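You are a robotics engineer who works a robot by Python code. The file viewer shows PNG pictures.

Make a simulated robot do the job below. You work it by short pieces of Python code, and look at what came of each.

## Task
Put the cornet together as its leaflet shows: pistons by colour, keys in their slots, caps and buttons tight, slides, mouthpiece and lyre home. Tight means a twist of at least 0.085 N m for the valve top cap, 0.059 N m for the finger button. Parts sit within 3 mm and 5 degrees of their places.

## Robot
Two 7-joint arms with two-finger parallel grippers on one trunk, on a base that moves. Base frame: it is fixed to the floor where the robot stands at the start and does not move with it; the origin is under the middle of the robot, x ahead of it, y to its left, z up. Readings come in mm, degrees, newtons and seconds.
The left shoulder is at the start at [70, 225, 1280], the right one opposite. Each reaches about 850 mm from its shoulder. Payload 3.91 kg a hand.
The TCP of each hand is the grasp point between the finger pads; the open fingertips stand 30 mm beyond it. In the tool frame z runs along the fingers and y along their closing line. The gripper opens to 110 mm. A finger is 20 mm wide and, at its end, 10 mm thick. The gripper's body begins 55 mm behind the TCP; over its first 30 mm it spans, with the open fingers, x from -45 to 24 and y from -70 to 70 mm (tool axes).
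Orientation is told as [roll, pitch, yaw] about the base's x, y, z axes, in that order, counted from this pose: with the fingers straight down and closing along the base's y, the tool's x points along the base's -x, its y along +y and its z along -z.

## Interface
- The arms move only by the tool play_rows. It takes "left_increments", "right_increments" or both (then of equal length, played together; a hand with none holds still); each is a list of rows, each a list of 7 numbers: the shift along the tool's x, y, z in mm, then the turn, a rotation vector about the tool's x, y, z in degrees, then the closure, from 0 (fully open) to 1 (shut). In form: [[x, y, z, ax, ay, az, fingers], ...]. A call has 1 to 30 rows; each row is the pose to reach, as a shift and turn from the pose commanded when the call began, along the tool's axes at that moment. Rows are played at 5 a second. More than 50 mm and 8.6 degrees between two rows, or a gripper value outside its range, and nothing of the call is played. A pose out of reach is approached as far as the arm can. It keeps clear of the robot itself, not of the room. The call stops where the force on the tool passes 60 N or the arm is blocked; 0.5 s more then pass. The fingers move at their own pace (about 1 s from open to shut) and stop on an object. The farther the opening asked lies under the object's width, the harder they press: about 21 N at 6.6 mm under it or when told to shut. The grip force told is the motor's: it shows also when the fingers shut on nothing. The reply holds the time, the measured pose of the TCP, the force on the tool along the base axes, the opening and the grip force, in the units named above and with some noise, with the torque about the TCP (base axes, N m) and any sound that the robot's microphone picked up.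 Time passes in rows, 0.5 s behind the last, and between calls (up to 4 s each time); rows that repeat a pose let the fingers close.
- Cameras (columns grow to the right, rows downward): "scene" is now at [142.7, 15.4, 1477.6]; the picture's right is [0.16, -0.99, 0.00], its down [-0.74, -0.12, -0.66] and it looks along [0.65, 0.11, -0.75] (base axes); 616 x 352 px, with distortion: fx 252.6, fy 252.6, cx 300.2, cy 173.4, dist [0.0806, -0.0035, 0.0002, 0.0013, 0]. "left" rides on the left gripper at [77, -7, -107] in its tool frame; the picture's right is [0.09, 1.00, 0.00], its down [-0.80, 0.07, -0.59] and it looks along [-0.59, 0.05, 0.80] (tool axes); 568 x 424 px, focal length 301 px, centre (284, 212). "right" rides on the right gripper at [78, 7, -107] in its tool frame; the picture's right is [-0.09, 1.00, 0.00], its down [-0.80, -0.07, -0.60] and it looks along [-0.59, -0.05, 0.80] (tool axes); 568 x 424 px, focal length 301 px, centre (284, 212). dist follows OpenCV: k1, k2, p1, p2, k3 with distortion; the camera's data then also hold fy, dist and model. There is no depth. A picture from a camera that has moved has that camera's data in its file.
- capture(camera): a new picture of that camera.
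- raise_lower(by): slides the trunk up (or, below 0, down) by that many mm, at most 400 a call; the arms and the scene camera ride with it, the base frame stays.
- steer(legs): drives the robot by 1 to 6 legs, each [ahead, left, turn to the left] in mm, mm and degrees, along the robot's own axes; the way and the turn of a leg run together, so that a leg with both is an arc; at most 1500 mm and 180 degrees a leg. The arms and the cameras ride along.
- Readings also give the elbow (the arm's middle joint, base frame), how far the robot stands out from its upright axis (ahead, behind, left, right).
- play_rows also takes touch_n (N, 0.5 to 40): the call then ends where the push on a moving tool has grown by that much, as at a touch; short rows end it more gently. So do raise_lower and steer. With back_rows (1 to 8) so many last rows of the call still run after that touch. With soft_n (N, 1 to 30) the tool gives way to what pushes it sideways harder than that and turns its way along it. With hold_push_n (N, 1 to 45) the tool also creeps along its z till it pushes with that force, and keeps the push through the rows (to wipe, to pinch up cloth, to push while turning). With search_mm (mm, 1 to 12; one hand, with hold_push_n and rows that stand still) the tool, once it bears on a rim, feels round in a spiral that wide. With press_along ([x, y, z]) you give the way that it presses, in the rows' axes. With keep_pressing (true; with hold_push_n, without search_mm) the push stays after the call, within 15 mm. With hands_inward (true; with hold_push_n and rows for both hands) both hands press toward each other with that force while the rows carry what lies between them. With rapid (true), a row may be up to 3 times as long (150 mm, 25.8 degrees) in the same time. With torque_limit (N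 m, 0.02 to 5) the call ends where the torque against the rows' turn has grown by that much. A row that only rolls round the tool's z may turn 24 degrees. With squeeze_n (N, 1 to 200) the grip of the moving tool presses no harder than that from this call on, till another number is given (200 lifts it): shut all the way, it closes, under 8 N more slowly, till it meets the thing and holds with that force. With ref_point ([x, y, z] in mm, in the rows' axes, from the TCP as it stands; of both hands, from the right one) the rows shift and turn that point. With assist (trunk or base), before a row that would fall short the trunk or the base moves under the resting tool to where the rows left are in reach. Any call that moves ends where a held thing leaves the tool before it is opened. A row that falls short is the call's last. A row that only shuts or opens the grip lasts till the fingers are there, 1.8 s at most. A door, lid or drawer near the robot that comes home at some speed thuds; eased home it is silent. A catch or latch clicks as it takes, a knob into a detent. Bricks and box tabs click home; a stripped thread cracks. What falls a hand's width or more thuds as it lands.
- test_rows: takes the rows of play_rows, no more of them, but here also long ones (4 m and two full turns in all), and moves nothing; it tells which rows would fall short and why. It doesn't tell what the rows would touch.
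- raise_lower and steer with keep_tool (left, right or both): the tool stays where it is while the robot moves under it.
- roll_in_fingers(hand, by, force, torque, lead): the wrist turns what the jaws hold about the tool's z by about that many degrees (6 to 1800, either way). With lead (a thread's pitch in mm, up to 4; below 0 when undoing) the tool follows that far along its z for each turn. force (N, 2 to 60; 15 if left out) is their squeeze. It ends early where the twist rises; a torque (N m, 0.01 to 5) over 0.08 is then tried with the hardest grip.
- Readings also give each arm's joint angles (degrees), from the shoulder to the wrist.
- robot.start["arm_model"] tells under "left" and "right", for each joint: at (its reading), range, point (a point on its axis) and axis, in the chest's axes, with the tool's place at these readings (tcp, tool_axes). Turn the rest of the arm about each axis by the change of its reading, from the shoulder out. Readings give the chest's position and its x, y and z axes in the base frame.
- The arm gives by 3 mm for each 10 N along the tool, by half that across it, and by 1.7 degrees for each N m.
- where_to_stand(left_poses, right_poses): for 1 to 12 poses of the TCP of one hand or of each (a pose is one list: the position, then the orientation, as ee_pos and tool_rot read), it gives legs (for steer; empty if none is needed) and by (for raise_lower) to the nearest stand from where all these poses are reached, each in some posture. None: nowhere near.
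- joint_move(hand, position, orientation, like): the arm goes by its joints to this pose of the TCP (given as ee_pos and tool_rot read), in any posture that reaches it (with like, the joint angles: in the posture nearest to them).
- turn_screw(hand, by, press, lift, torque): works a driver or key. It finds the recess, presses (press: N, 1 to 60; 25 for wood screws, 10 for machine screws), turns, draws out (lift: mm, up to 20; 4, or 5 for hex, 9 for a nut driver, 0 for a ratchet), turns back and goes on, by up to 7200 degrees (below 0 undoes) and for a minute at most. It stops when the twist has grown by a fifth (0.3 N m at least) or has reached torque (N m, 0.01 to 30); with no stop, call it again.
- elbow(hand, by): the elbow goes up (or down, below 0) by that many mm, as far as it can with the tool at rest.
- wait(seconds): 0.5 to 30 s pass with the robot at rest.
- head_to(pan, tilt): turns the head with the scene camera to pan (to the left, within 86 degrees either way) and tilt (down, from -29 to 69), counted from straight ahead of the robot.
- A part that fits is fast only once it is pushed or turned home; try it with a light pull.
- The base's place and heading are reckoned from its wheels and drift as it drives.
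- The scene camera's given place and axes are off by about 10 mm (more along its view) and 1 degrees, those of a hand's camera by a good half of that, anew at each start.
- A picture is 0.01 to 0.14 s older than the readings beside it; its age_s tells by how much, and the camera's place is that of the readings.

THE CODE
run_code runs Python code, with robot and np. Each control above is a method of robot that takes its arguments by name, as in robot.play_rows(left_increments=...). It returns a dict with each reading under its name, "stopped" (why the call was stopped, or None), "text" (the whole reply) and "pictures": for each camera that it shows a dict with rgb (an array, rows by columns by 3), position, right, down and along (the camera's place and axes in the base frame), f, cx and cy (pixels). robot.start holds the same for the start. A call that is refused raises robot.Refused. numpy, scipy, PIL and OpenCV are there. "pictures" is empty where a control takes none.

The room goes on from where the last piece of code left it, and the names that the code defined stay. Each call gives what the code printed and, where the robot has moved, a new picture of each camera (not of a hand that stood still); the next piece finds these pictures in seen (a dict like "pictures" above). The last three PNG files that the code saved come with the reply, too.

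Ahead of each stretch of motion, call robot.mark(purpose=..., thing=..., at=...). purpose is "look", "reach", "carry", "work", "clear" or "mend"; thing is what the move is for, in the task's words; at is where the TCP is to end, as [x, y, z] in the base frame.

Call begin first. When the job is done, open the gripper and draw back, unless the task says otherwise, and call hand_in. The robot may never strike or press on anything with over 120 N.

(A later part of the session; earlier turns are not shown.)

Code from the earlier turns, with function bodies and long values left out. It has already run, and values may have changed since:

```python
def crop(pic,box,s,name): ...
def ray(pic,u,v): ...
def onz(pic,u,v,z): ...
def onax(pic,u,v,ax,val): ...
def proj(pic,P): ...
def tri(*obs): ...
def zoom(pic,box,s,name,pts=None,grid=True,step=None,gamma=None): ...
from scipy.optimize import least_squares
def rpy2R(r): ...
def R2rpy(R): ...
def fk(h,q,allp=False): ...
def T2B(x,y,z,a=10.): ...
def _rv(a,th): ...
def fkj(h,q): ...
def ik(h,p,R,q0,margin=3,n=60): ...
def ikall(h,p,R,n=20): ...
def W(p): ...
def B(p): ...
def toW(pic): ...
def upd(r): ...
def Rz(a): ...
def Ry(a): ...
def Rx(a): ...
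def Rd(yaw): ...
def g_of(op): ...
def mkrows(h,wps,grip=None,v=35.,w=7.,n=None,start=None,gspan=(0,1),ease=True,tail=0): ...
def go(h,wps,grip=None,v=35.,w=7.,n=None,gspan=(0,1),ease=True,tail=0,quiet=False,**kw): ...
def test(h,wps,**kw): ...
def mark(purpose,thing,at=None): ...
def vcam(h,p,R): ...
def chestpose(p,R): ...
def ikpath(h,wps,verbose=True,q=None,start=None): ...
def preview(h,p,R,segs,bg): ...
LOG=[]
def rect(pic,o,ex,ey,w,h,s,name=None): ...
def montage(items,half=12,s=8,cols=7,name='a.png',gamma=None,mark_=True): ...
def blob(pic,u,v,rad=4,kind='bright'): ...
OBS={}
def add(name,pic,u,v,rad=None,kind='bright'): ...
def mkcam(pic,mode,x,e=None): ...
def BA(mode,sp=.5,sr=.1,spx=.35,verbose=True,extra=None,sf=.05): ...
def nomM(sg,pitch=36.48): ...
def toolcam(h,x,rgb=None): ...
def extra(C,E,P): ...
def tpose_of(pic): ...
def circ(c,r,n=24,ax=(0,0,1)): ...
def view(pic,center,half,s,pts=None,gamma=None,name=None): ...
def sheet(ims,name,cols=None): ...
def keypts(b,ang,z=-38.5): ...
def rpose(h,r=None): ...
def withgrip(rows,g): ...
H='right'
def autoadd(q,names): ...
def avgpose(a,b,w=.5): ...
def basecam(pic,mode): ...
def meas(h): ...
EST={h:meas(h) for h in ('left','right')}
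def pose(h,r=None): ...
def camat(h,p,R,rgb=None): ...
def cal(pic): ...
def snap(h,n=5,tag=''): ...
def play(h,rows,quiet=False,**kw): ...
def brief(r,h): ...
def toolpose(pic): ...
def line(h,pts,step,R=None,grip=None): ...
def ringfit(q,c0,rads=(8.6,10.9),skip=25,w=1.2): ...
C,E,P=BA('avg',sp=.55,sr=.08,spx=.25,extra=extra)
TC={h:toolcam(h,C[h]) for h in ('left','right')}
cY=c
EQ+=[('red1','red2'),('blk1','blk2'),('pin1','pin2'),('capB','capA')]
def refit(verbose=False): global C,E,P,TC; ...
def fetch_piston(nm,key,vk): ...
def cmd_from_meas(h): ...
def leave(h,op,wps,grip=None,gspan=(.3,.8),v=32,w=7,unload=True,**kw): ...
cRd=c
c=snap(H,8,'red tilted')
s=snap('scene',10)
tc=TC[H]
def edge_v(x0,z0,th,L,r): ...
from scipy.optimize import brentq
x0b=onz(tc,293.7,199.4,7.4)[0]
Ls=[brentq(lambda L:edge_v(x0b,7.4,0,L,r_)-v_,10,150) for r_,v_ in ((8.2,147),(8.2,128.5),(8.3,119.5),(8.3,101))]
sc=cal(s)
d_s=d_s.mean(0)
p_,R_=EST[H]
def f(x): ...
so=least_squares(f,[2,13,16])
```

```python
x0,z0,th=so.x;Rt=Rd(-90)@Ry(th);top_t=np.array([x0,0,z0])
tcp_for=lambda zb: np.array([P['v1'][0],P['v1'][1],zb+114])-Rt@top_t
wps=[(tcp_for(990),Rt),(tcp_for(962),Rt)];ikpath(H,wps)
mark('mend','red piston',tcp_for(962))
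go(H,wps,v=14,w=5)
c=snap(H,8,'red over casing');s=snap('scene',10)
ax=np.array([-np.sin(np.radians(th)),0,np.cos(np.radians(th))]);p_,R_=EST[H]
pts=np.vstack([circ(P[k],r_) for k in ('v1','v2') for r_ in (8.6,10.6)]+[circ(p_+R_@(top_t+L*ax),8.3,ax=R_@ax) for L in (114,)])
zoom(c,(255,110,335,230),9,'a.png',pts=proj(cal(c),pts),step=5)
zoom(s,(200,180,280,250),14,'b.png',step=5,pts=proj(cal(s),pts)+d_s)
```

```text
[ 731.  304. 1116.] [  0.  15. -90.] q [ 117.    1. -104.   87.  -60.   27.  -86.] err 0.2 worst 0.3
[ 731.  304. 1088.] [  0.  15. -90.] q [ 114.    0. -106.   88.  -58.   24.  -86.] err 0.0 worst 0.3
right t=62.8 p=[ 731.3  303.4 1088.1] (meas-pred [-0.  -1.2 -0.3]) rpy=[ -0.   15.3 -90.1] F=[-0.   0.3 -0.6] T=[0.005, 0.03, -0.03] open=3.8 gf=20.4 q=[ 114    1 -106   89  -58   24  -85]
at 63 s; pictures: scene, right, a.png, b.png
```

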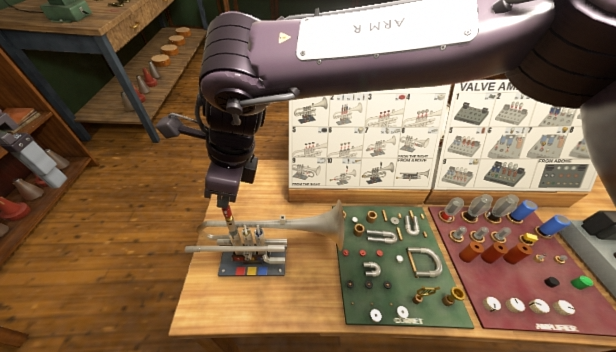

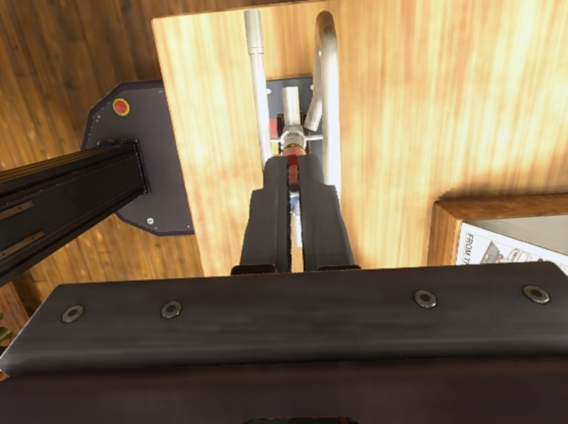

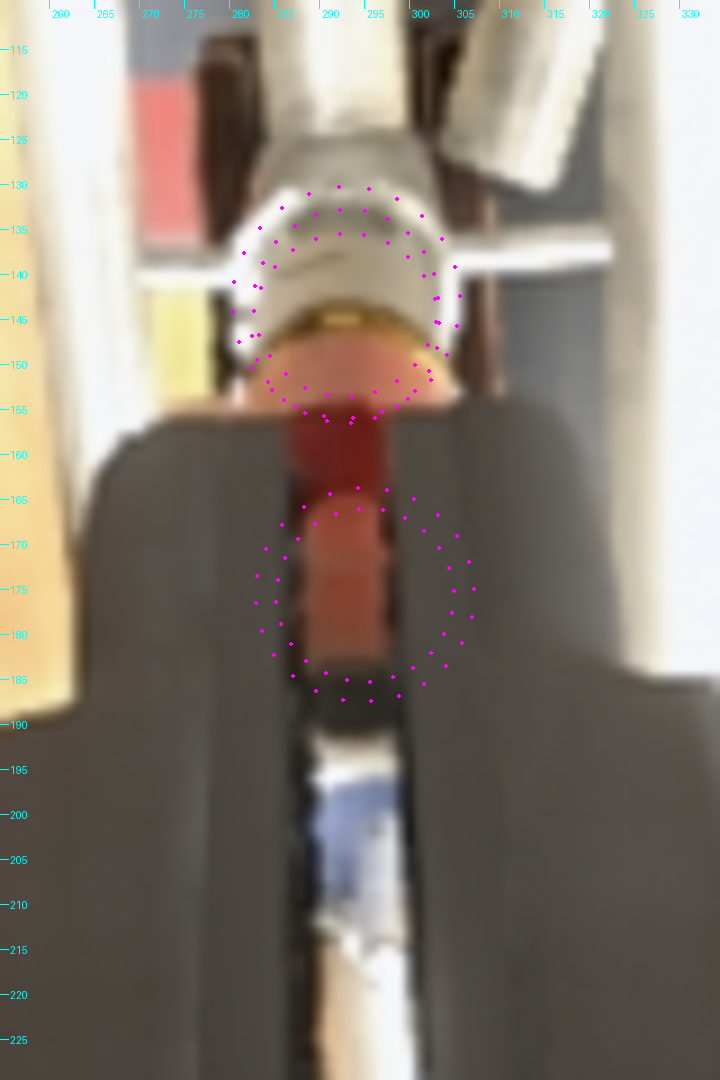

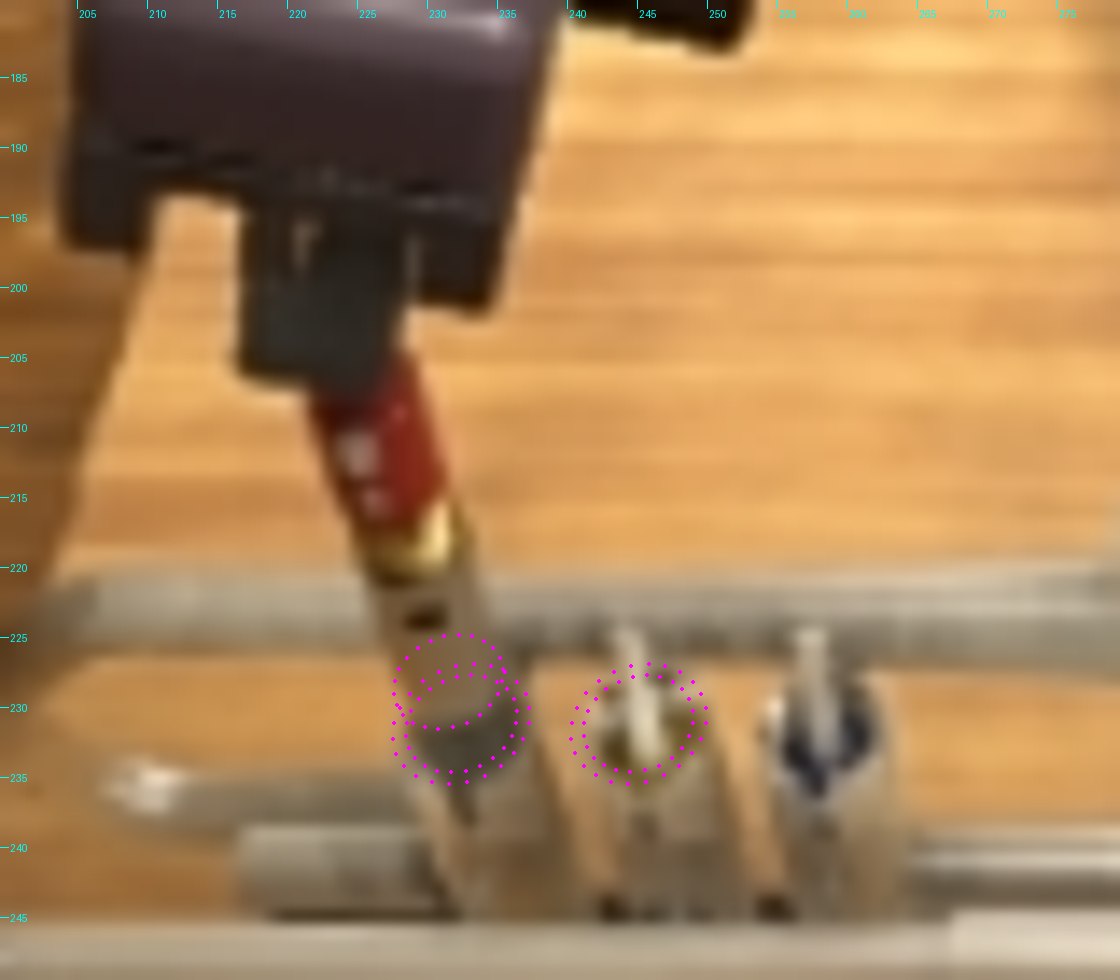

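```python
t=tcp_for(962)+[0,0.3,0];zs=tcp_for(976-114)[2]
mark('work','red piston',[t[0],t[1],zs])
rows=line(H,[[t[0],t[1],t[2]-21],[t[0],t[1],zs+12],[t[0],t[1],zs-7]],[3,6,2.5],R=Rt);print(len(rows),zs)
r=play(H,rows,touch_n=7)
c=snap(H,4,'red in');view(c,P['v1'],60,8,np.vstack([circ(P[k],r_) for k in ('v1',) for r_ in (8.6,10.6)]),name='a.png')
```

```text
27 988.1861063225334
right t=69.2 p=[731.7 303.3 986.1] (meas-pred [ 0.4 -0.8  4.9]) rpy=[ -0.1  15.6 -90.4] F=[ 0.4  3.2 -0.8] T=[0.043, 0.013, 0.0] open=3.8 gf=21.2 q=[ 103   -1 -113   87  -51   14  -87]
    stopped in row 27 (right hand): the force on the tool changed by as much as was asked; the commanded pose now lies on the row's line, as far along as the tool got
   STOPPED: stopped in row 27 (right hand): the force on the tool changed by as much as was asked; the commanded pose now lies on the row's line, as far along as the tool got
at 69 s; pictures: scene, right, a.png
```

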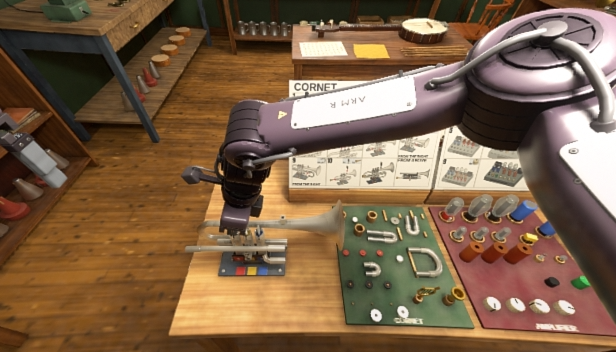

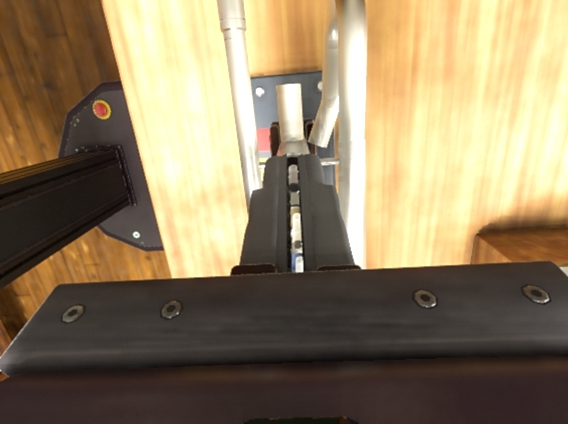

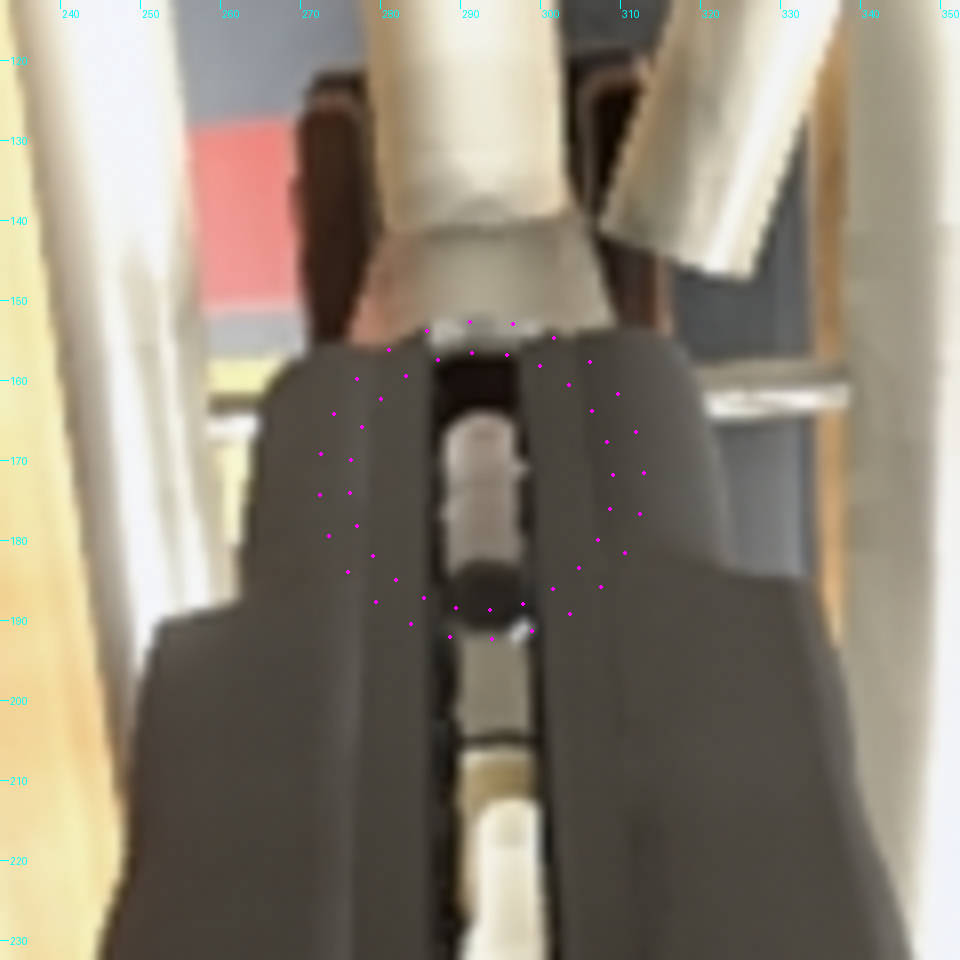

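```python
p0=EST[H][0];pf=P['red3']+[0,0,30+22]
wps=[(p0+[0,0,34],Rt),([738,225,1055],Rd(-130)),([745,110,1060],Rd(-185)),([748,-10,1030],Rd(-235)),([748.4,-50,935],Rd(-268)),(pf,Rd(90))]
ikpath(H,wps)
print(len(mkrows(H,wps,v=40,w=8.4)))
```

```text
[ 732.  303. 1020.] [  0.  15. -90.] q [ 107.   -1. -111.   87.  -54.   18.  -87.] err 0.0 worst 0.1
[ 738  225 1055] [   0.    0. -130.] q [ 111.    1. -107.   88.  -74.   21.  -54.] err 0.3 worst 0.3
[ 745  110 1060] [  0.   0. 175.] q [ 108.   23. -104.  101.  -80.   15.   -8.] err 0.2 worst 0.3
[ 748  -10 1030] [  0.   0. 125.] q [ 105.   43. -106.  107.  -81.    9.   29.] err 0.0 worst 0.3
[748. -50. 935.] [ 0.  0. 92.] q [  94.   47. -110.  103.  -72.   -1.   53.] err 0.3 worst 0.3
[748. -53. 870.] [ 0.  0. 90.] q [  86.   45. -113.   97.  -65.   -6.   51.] err 0.1 worst 0.3
30
at 69 s; pictures: none, as the robot has not moved
```

```python
mark('clear','red piston',EST[H][0])
play(H,[[0,0,0,0,0,0,g_of(24)]])
cP=snap(H,6,'pistons in')
zoom(cP,(255,140,335,272),9,'a.png',step=5,gamma=.8)
mark('reach','red felt washer',pf-[0,0,27])
go(H,wps,v=40,w=8.4)
c=snap(H,8,'over red3');cF=c
zoom(c,(150,0,440,272),4.5,'b.png')
```

```text
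right t=70.1 p=[731.9 303.  986. ] (meas-pred [ 0.8 -1.1 -0.3]) rpy=[ -0.1  15.5 -90.3] F=[-0.6 -0.6  0. ] T=[-0.002, -0.01, 0.01] open=23.6 gf=0.1 q=[ 103   -2 -113   87  -51   14  -87]
Traceback (most recent call last):
  File "code55", line 7, in <module>
    go(H,wps,v=40,w=8.4)
    ~~^^^^^^^^^^^^^^^^^^
  File "code14", line 57, in go
    assert len(rows)<=30,len(rows)
           ^^^^^^^^^^^^^
AssertionError: 31
at 70 s; pictures: scene, right, a.png
```

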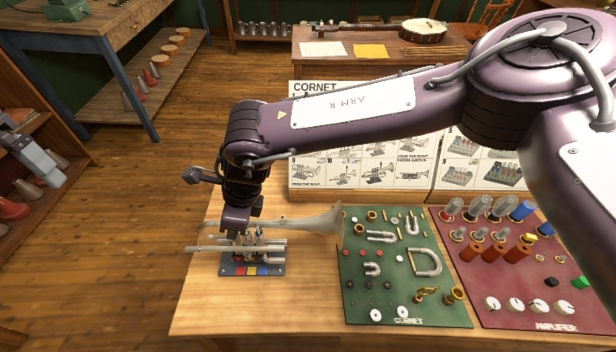

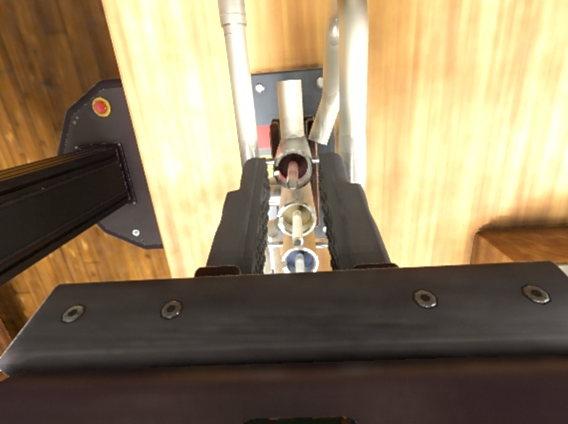

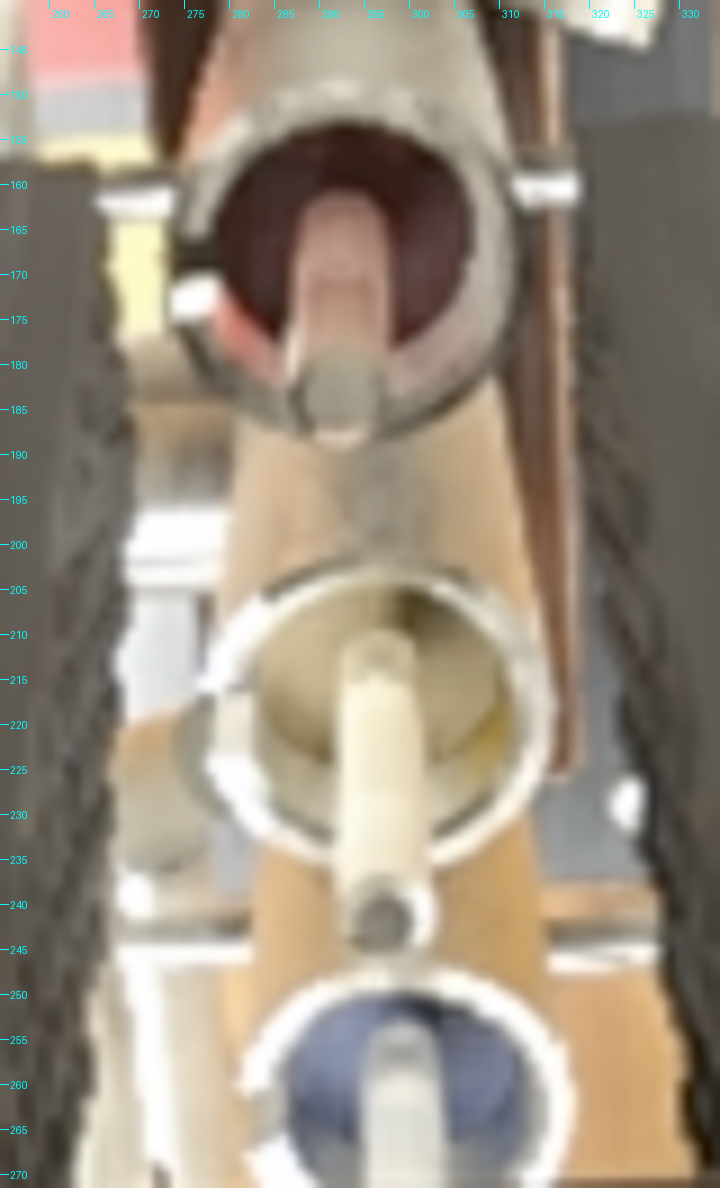

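```python
print([len(mkrows(H,wps,v=v_,w=8.4)) for v_ in (42,44,46)])
mark('reach','red felt washer',pf-[0,0,27])
go(H,wps,v=45,w=8.4)
c=snap(H,8,'over red3');cF=c
zoom(c,(150,0,440,272),4.5,'b.png')
```

```text
[30, 30, 30]
right t=76.7 p=[748.9 -53.3 869.9] (meas-pred [0.7 0.2 0.5]) rpy=[-0.   0.1 90.1] F=[-0.2  0.6  0.1] T=[0.031, 0.005, -0.01] open=23.6 gf=0.1 q=[  94   42 -124   99  -59   -2   55]
at 77 s; pictures: scene, right, b.png
```

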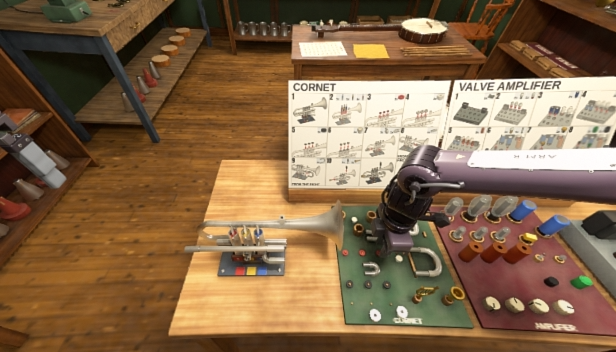

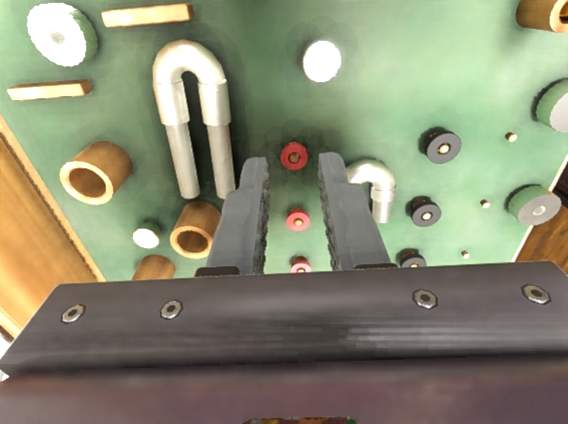

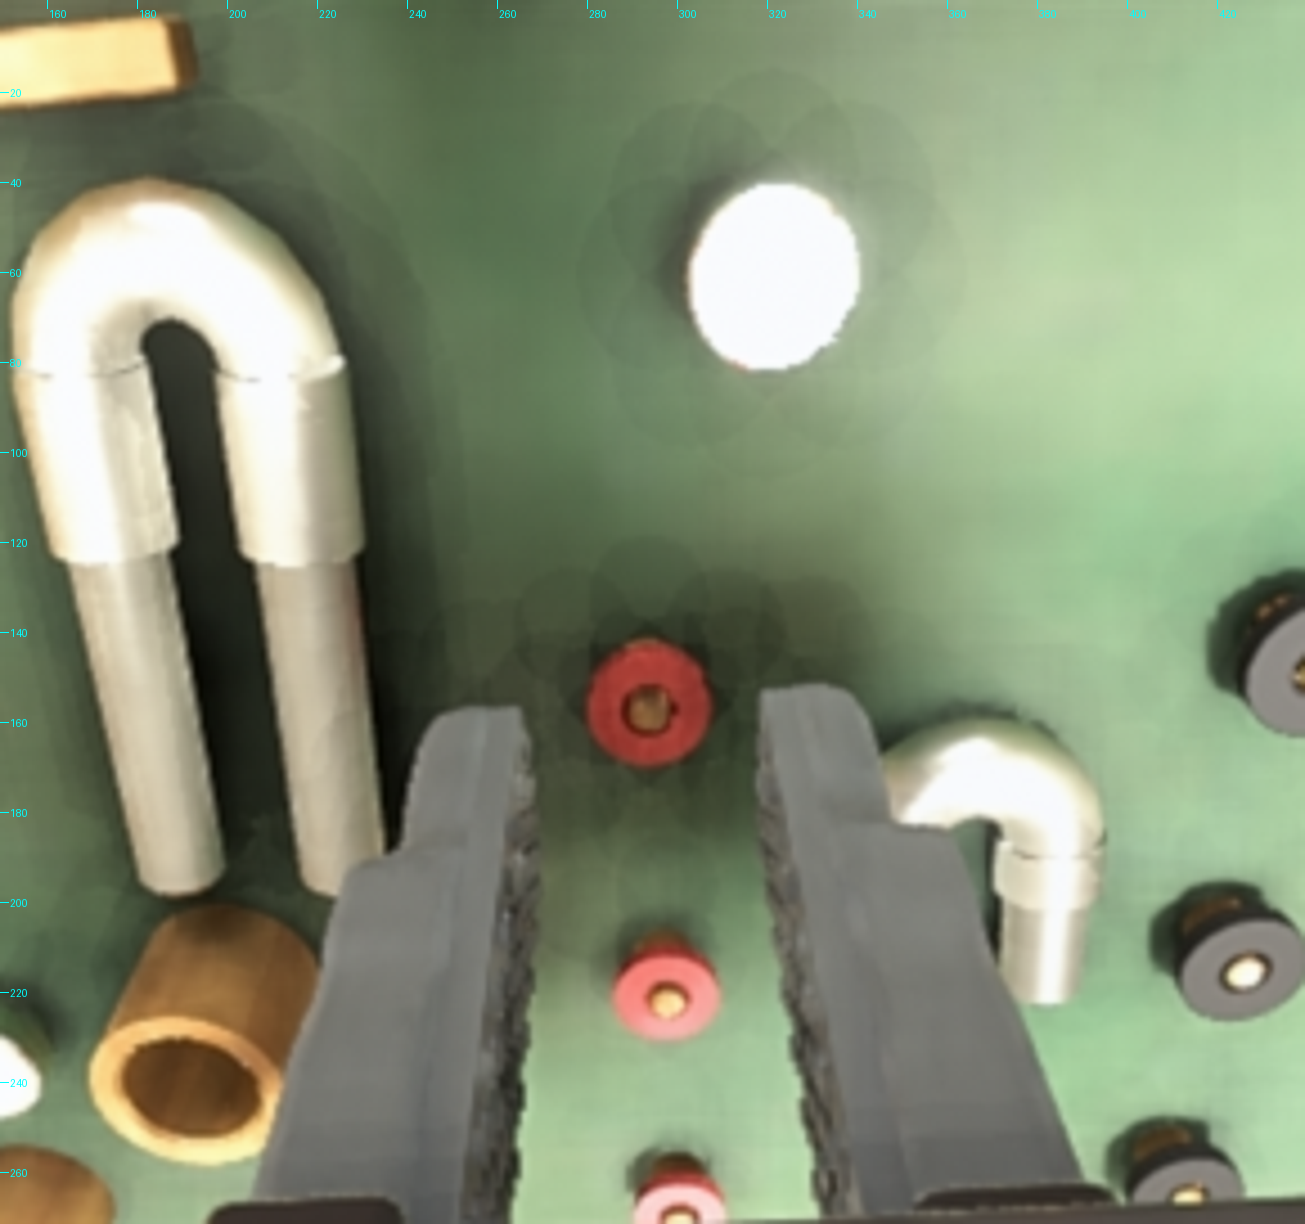

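```python
c=cF
for a in [('btn1',321.5,60.7,24,'bright'),('btn2',146,238,15,'bright'),('blk3',443.5,149.5,5.5,'bright'),('blk2',426,215.5,6,'bright'),('pin3',511,137.5,7,'ng'),('pin2',486,204,6,'ng'),('pin1',465,255,5,'ng')]: add(a[0],c,*a[1:])
add('capC',c,57.5,37);add('capB',c,540.5,211);add('red3',c,293.7,156.3);add('red2',c,297.5,220.5)
montage([(LOG[i],u,v,'%s %d'%(k,i)) for k,d in OBS.items() for i,(u,v) in d.items() if i in (c['i'],cRd['i'])],half=22,s=5,cols=7)
```

```text
at 77 s; pictures: a.png
```

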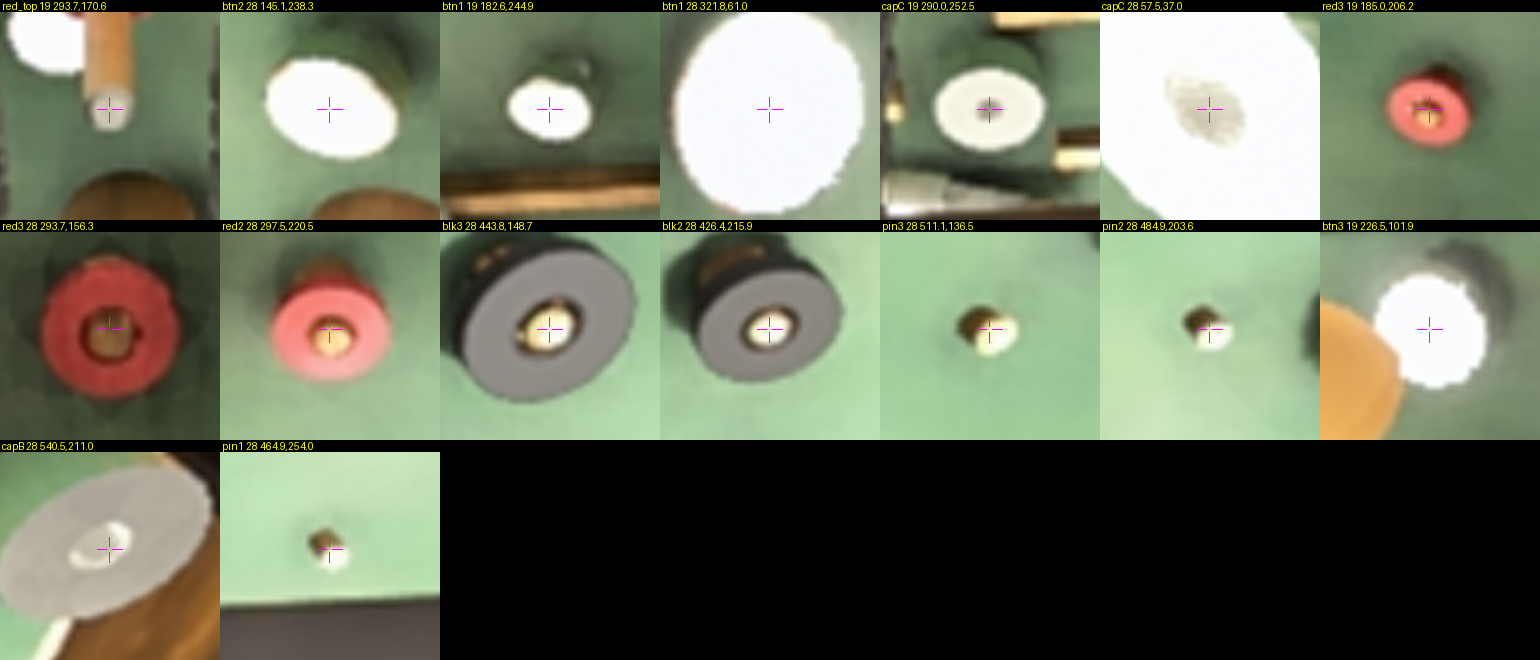

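```python
add('capB',c,538.7,210.3);add('btn3',cRd,226.3,101.9)
EQ.append(('btn3','btn2'))
# mat corners (top face)
refit(True)
for k in ('red1','red2','red3','blk1','blk2','blk3','pin3','btn1','btn2','btn3','capA','capB','capC','v1','v2','v3'): print(k,P[k])
p_,R_=toolpose(c);print(p_,R2rpy(R_),EST[H][0])
def felt(cn,ro,ri,zt,zb): 
    return np.vstack([circ([cn[0],cn[1],zt],ro),circ([cn[0],cn[1],zt],ri,12),circ([cn[0],cn[1],zb],ro)])
ims=[view(q,P[k],22,11,felt(P[k],7.2,3,819,816.5),gamma=.8) for q,k in ((cF,'red3'),(cF,'red2'),(LOG[8],'red2'),(LOG[8],'red3'))]
ims+=[view(q,P[k],22,11,felt(P[k],9.5,3,820,816.5),gamma=.7) for q,k in ((cF,'blk3'),(cF,'blk2'),(LOG[8],'blk3'),(cY,'blk2'))]
sheet(ims,'a.png',4)
```

```text
avg cost 95.4
  right [-4.88  0.24  7.24 -0.18  0.21 -0.71  0.  ] +- [0.27 0.28 0.42 0.07 0.07 0.08 0.05]
  left [-3.1   0.79  5.06 -0.04  0.41  0.25 -0.  ] +- [0.72 0.54 0.78 0.17 0.2  0.15 0.05]
  scene [-0.99 13.88 18.88 -1.06  0.86 -0.63 -0.  ] +- [2.81 2.71 2.01 0.25 0.24 0.16 0.05]
  pic 0 right rms 0.24 [ 0.61  0.43 -0.35 -0.01 -0.01  0.07] []
  pic 1 left rms 0.19 [ 0.29 -0.61  0.51 -0.01 -0.03 -0.03] []
  pic 4 right rms 0.08 [-0.09  0.19 -0.18  0.    0.02  0.04] []
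  pic 5 right rms 0.04 [-0.26  0.31 -0.    0.02  0.03 -0.01] []
  pic 6 scene rms 0.18 [-0.01  0.   -0.04 -0.    0.   -0.  ] []
  pic 7 right rms 0.22 [-0.53 -0.7  -0.33  0.2  -0.18 -0.05] []
  pic 8 right rms 0.20 [ 0.13  0.91  0.16 -0.02  0.08  0.  ] []
  pic 9 right rms 0.29 [ 0.53  0.37  0.06 -0.08  0.04 -0.01] []
  pic 10 right rms 0.23 [-0.11  0.35  0.44 -0.07  0.03  0.01] []
  pic 12 right rms 0.10 [-0.56  0.23 -0.32  0.   -0.02  0.02] []
  pic 14 right rms 0.18 [-0.29 -1.04  0.71  0.04  0.01  0.01] []
  pic 19 right rms 0.19 [ 0.35 -0.28 -0.12 -0.08 -0.02 -0.06] []
  pic 28 right rms 0.20 [-0.05 -0.37 -0.41 -0.03  0.05  0.01] []
red1 [748.2   37.21 818.57]
red2 [748.57  -7.73 818.56]
red3 [748.54 -52.71 818.6 ]
blk1 [668.32  36.63 821.72]
blk2 [668.35  -8.45 821.71]
blk3 [668.56 -53.16 821.74]
pin3 [628.5  -53.48 812.44]
btn1 [ 733.54 -100.14  822.61]
btn2 [848.76  -2.22 822.69]
btn3 [808.42  44.07 822.7 ]
capA [611.07 -71.03 823.29]
capB [602.89  -9.73 823.3 ]
capC [ 846.8  -117.52  823.33]
v1 [731.33 309.39 949.36]
v2 [731.4  281.45 949.33]
v3 [731.58 253.42 949.48]
[749.03 -53.64 869.66] [-0.09  0.41 90.31] [748.86 -53.28 869.89]
at 77 s; pictures: a.png
```

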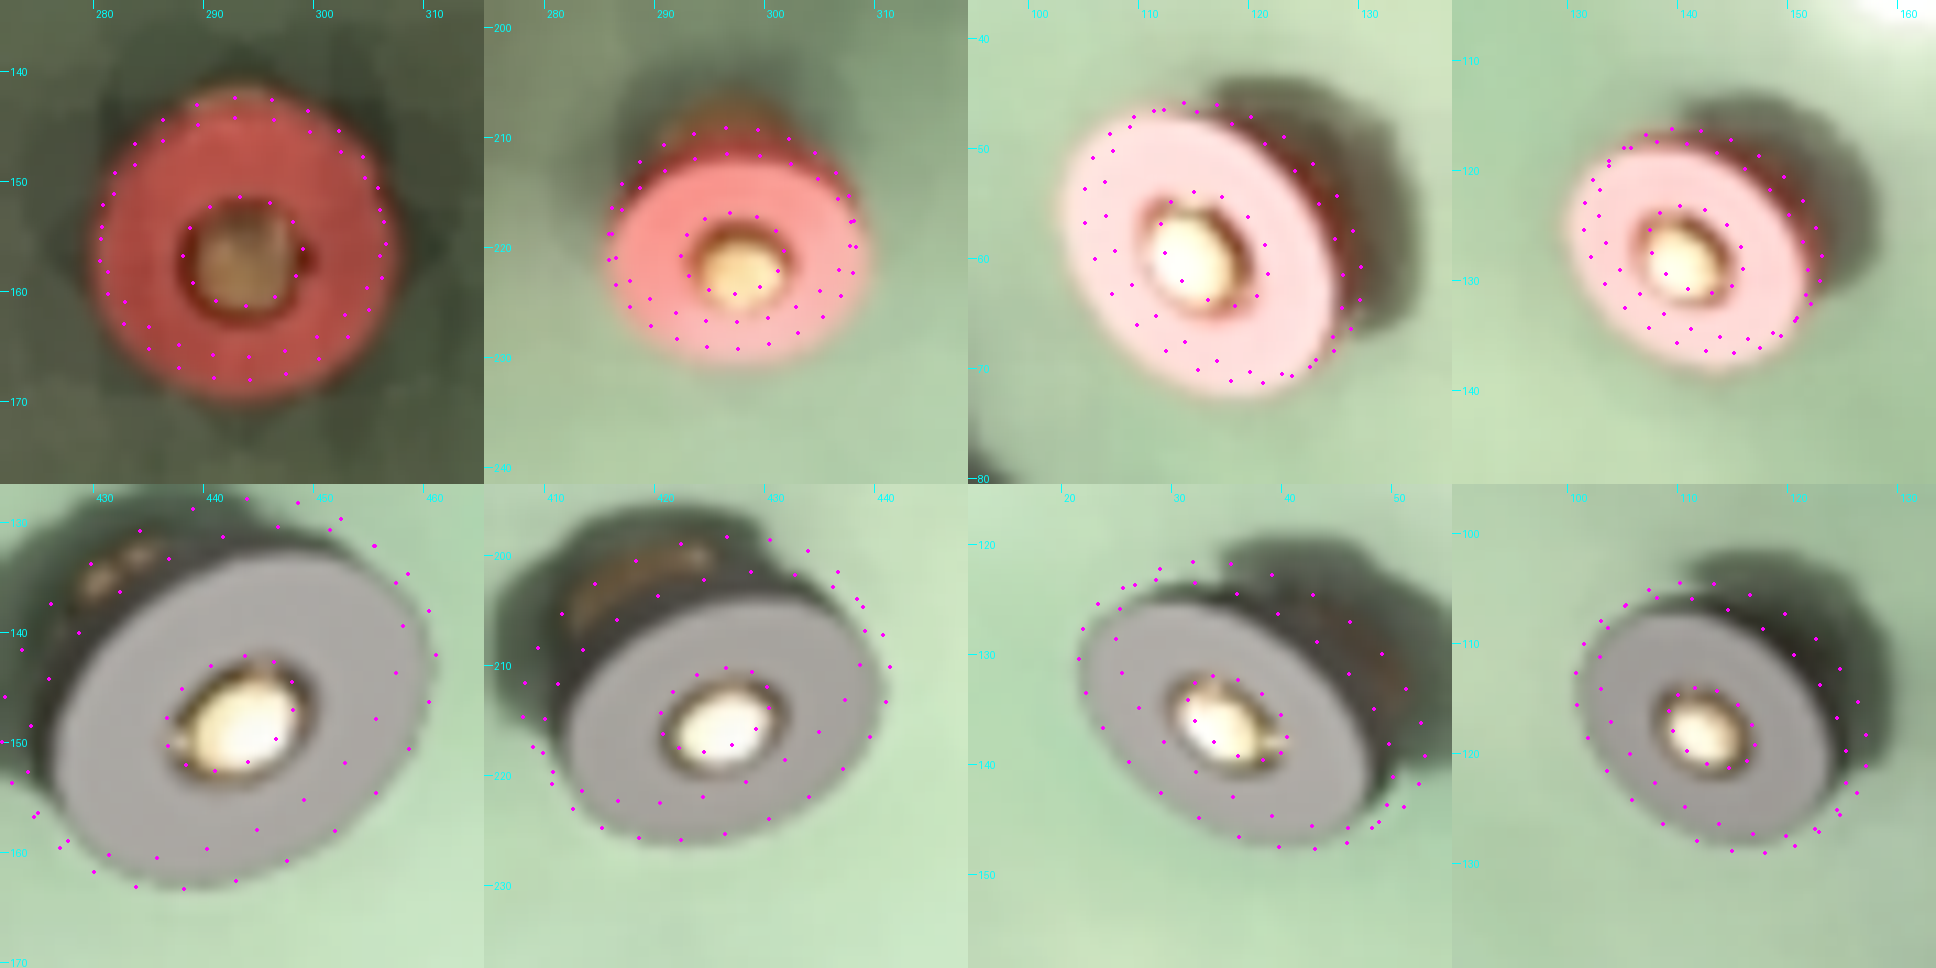

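```python
EST[H]=toolpose(cF)
def felt_center(q,u,v,z): return onz(cal(q),u,v,z)
fc=felt_center(cF,293.7,157.2,820.3);print(fc)
pg=np.array([fc[0],fc[1],845.0])
mark('reach','red felt washer',pg)
rows=withgrip(mkrows(H,[(pg,Rd(90))],n=4,ease=False,grip=g_of(22)),1.0)
r=play(H,rows,squeeze_n=10)
c=snap(H,6,'red3 held');zoom(c,(255,140,335,215),12,'a.png',step=5,gamma=.7)
```

```text
[748.49 -52.89 820.3 ]
right t=79.8 p=[748.4 -52.8 845. ] (meas-pred [-0.6  0.5 -0.2]) rpy=[-0.  -0.1 90. ] F=[-0.8 -1.7  1.6] T=[0.0, 0.0, 0.05] open=13.6 gf=10.2 q=[  90   41 -124   96  -56   -3   54]
at 80 s; pictures: scene, right, a.png
```

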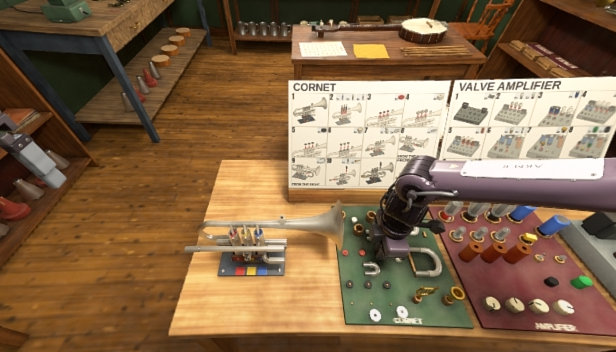

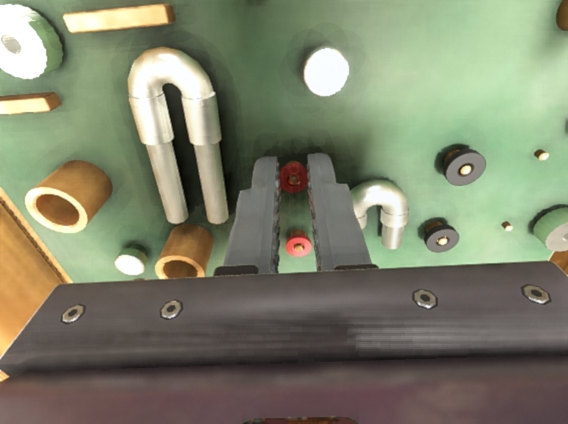

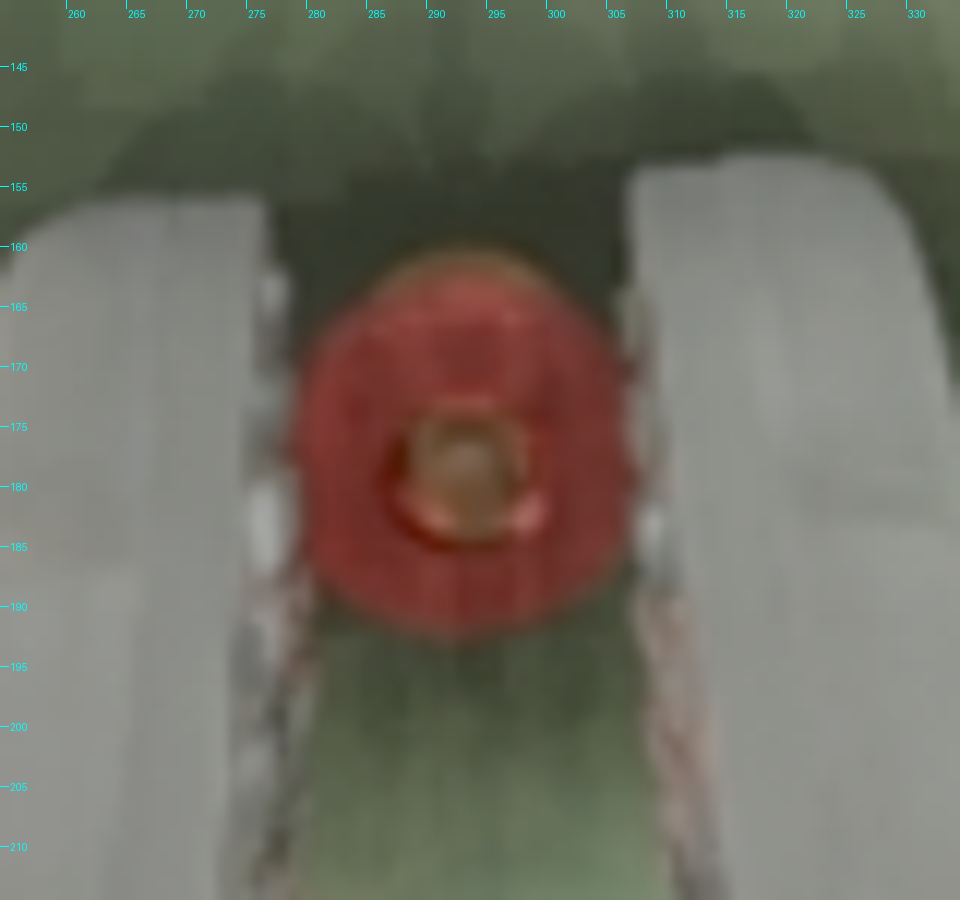

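```python
ZS=975.0
def carry_to(nm,vk,ztcp,R=None,first=14,v=36):
    R=Rd(90) if R is None else R
    p0,R0=EST[H];t=P[vk]
    wps=[(p0+[0,0,first],R0),([p0[0],min(p0[1],-5)-3,930],R0),([(p0[0]*2+t[0])/3,min(p0[1],-5)+15,1030],R),([t[0]+4,110,1052],R),([t[0],t[1]-18,max(ztcp+22,1038)],R),([t[0],t[1],ztcp],R)]
    mark('carry',nm,[t[0],t[1],ztcp])
    return go(H,wps,v=v,w=8)
carry_to('red felt washer','v3',1013)
c=snap(H,8,'red3 over stem')
def stems(ks=('v1','v2','v3'),zs=None): return np.vstack([circ(P[k],10.6) for k in ks]+[circ([P[k][0],P[k][1],zs or ZS],2.3,10) for k in ks])
zoom(c,(255,130,335,270),10,'a.png',step=5,gamma=.8,pts=proj(cal(c),stems()))
```

```text
right t=84.2 p=[ 732.   252.9 1013. ] (meas-pred [ 0.8 -1.  -0.1]) rpy=[ 0.1 -0.1 90. ] F=[ 0.6 -0.1 -0.8] T=[-0.023, -0.016, 0.02] open=13.6 gf=9.9 q=[ 107   -4 -110   84  -70   19   89]
at 84 s; pictures: scene, right, a.png
```

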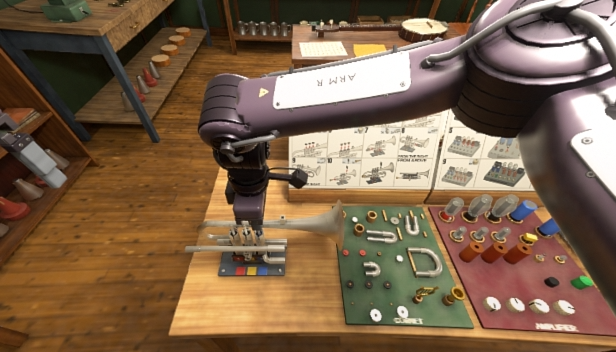

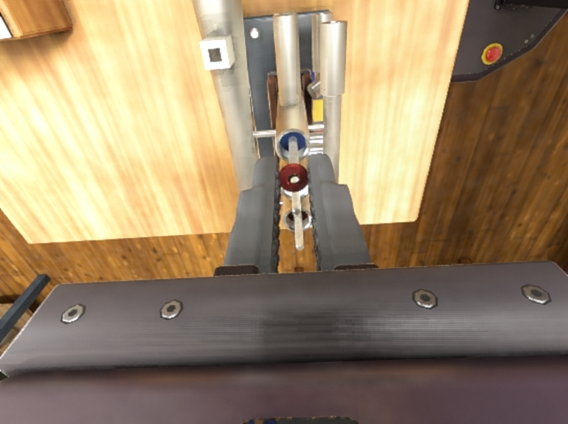

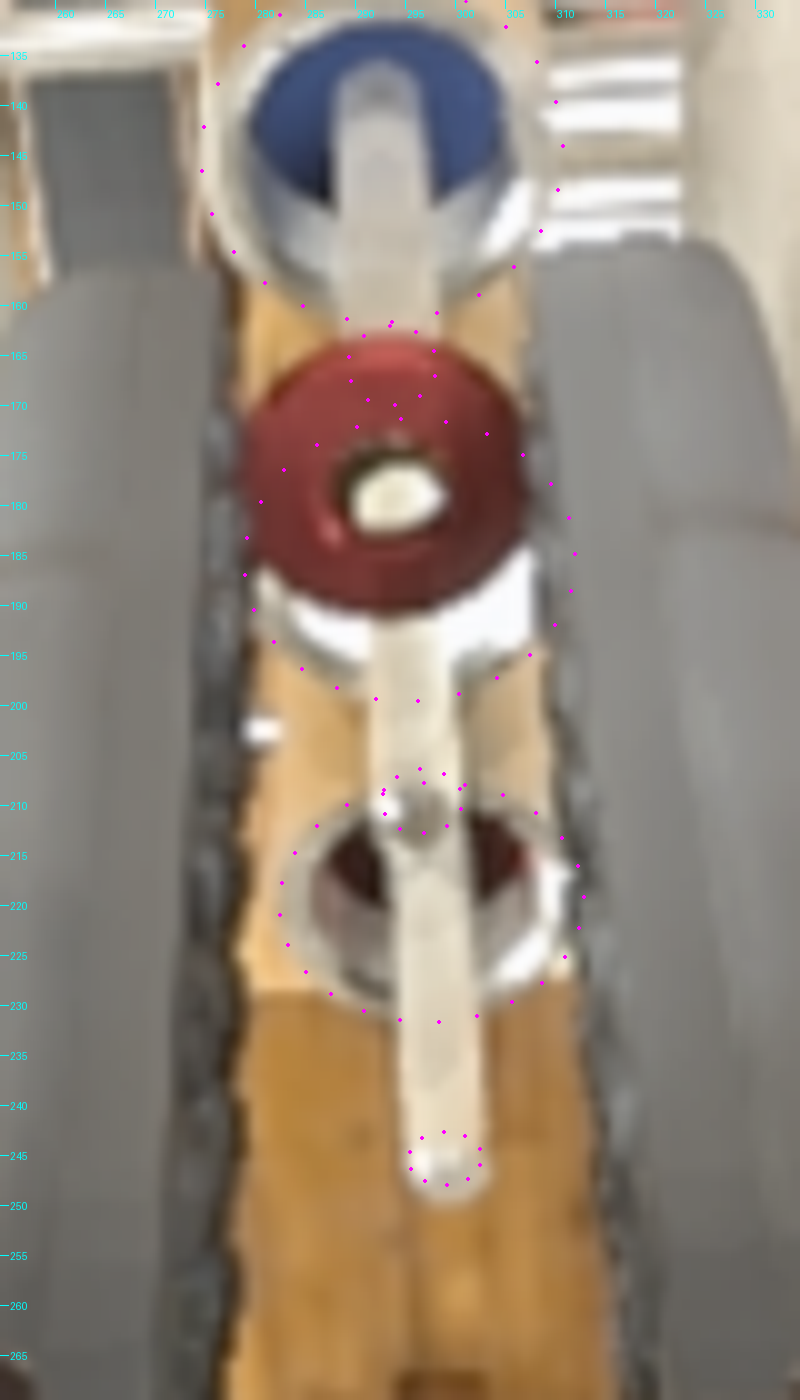

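```python
cG=c
for k in ('v3','v1'):
    c_,sc_=ringfit(cG,P[k],(8.7,10.5),skip=25);print(k,c_,proj(cal(cG),c_));
for k in ('v1','v2'):
    c_,sc_=ringfit(cP,P[k],(8.7,10.5),skip=25);print(k,c_,proj(cal(cP),c_));
sheet([view(q,P[k]+[0,0,dz],24,12,None,gamma=1.2) for q,k,dz in ((cG,'v3',0),(cG,'v1',0),(cG,'lyrehole',0),(cP,'v1',0),(cP,'v2',0),(cP,'v2',26))],'a.png',3)
```

```text
v3 [731.78 253.92 949.48] [292.43 146.19]
v1 [731.23 309.79 949.36] [297.83 220.54]
v1 [732.33 310.59 949.36] [294.11 170.07]
v2 [731.9  282.35 949.33] [296.63 220.13]
at 84 s; pictures: a.png
```

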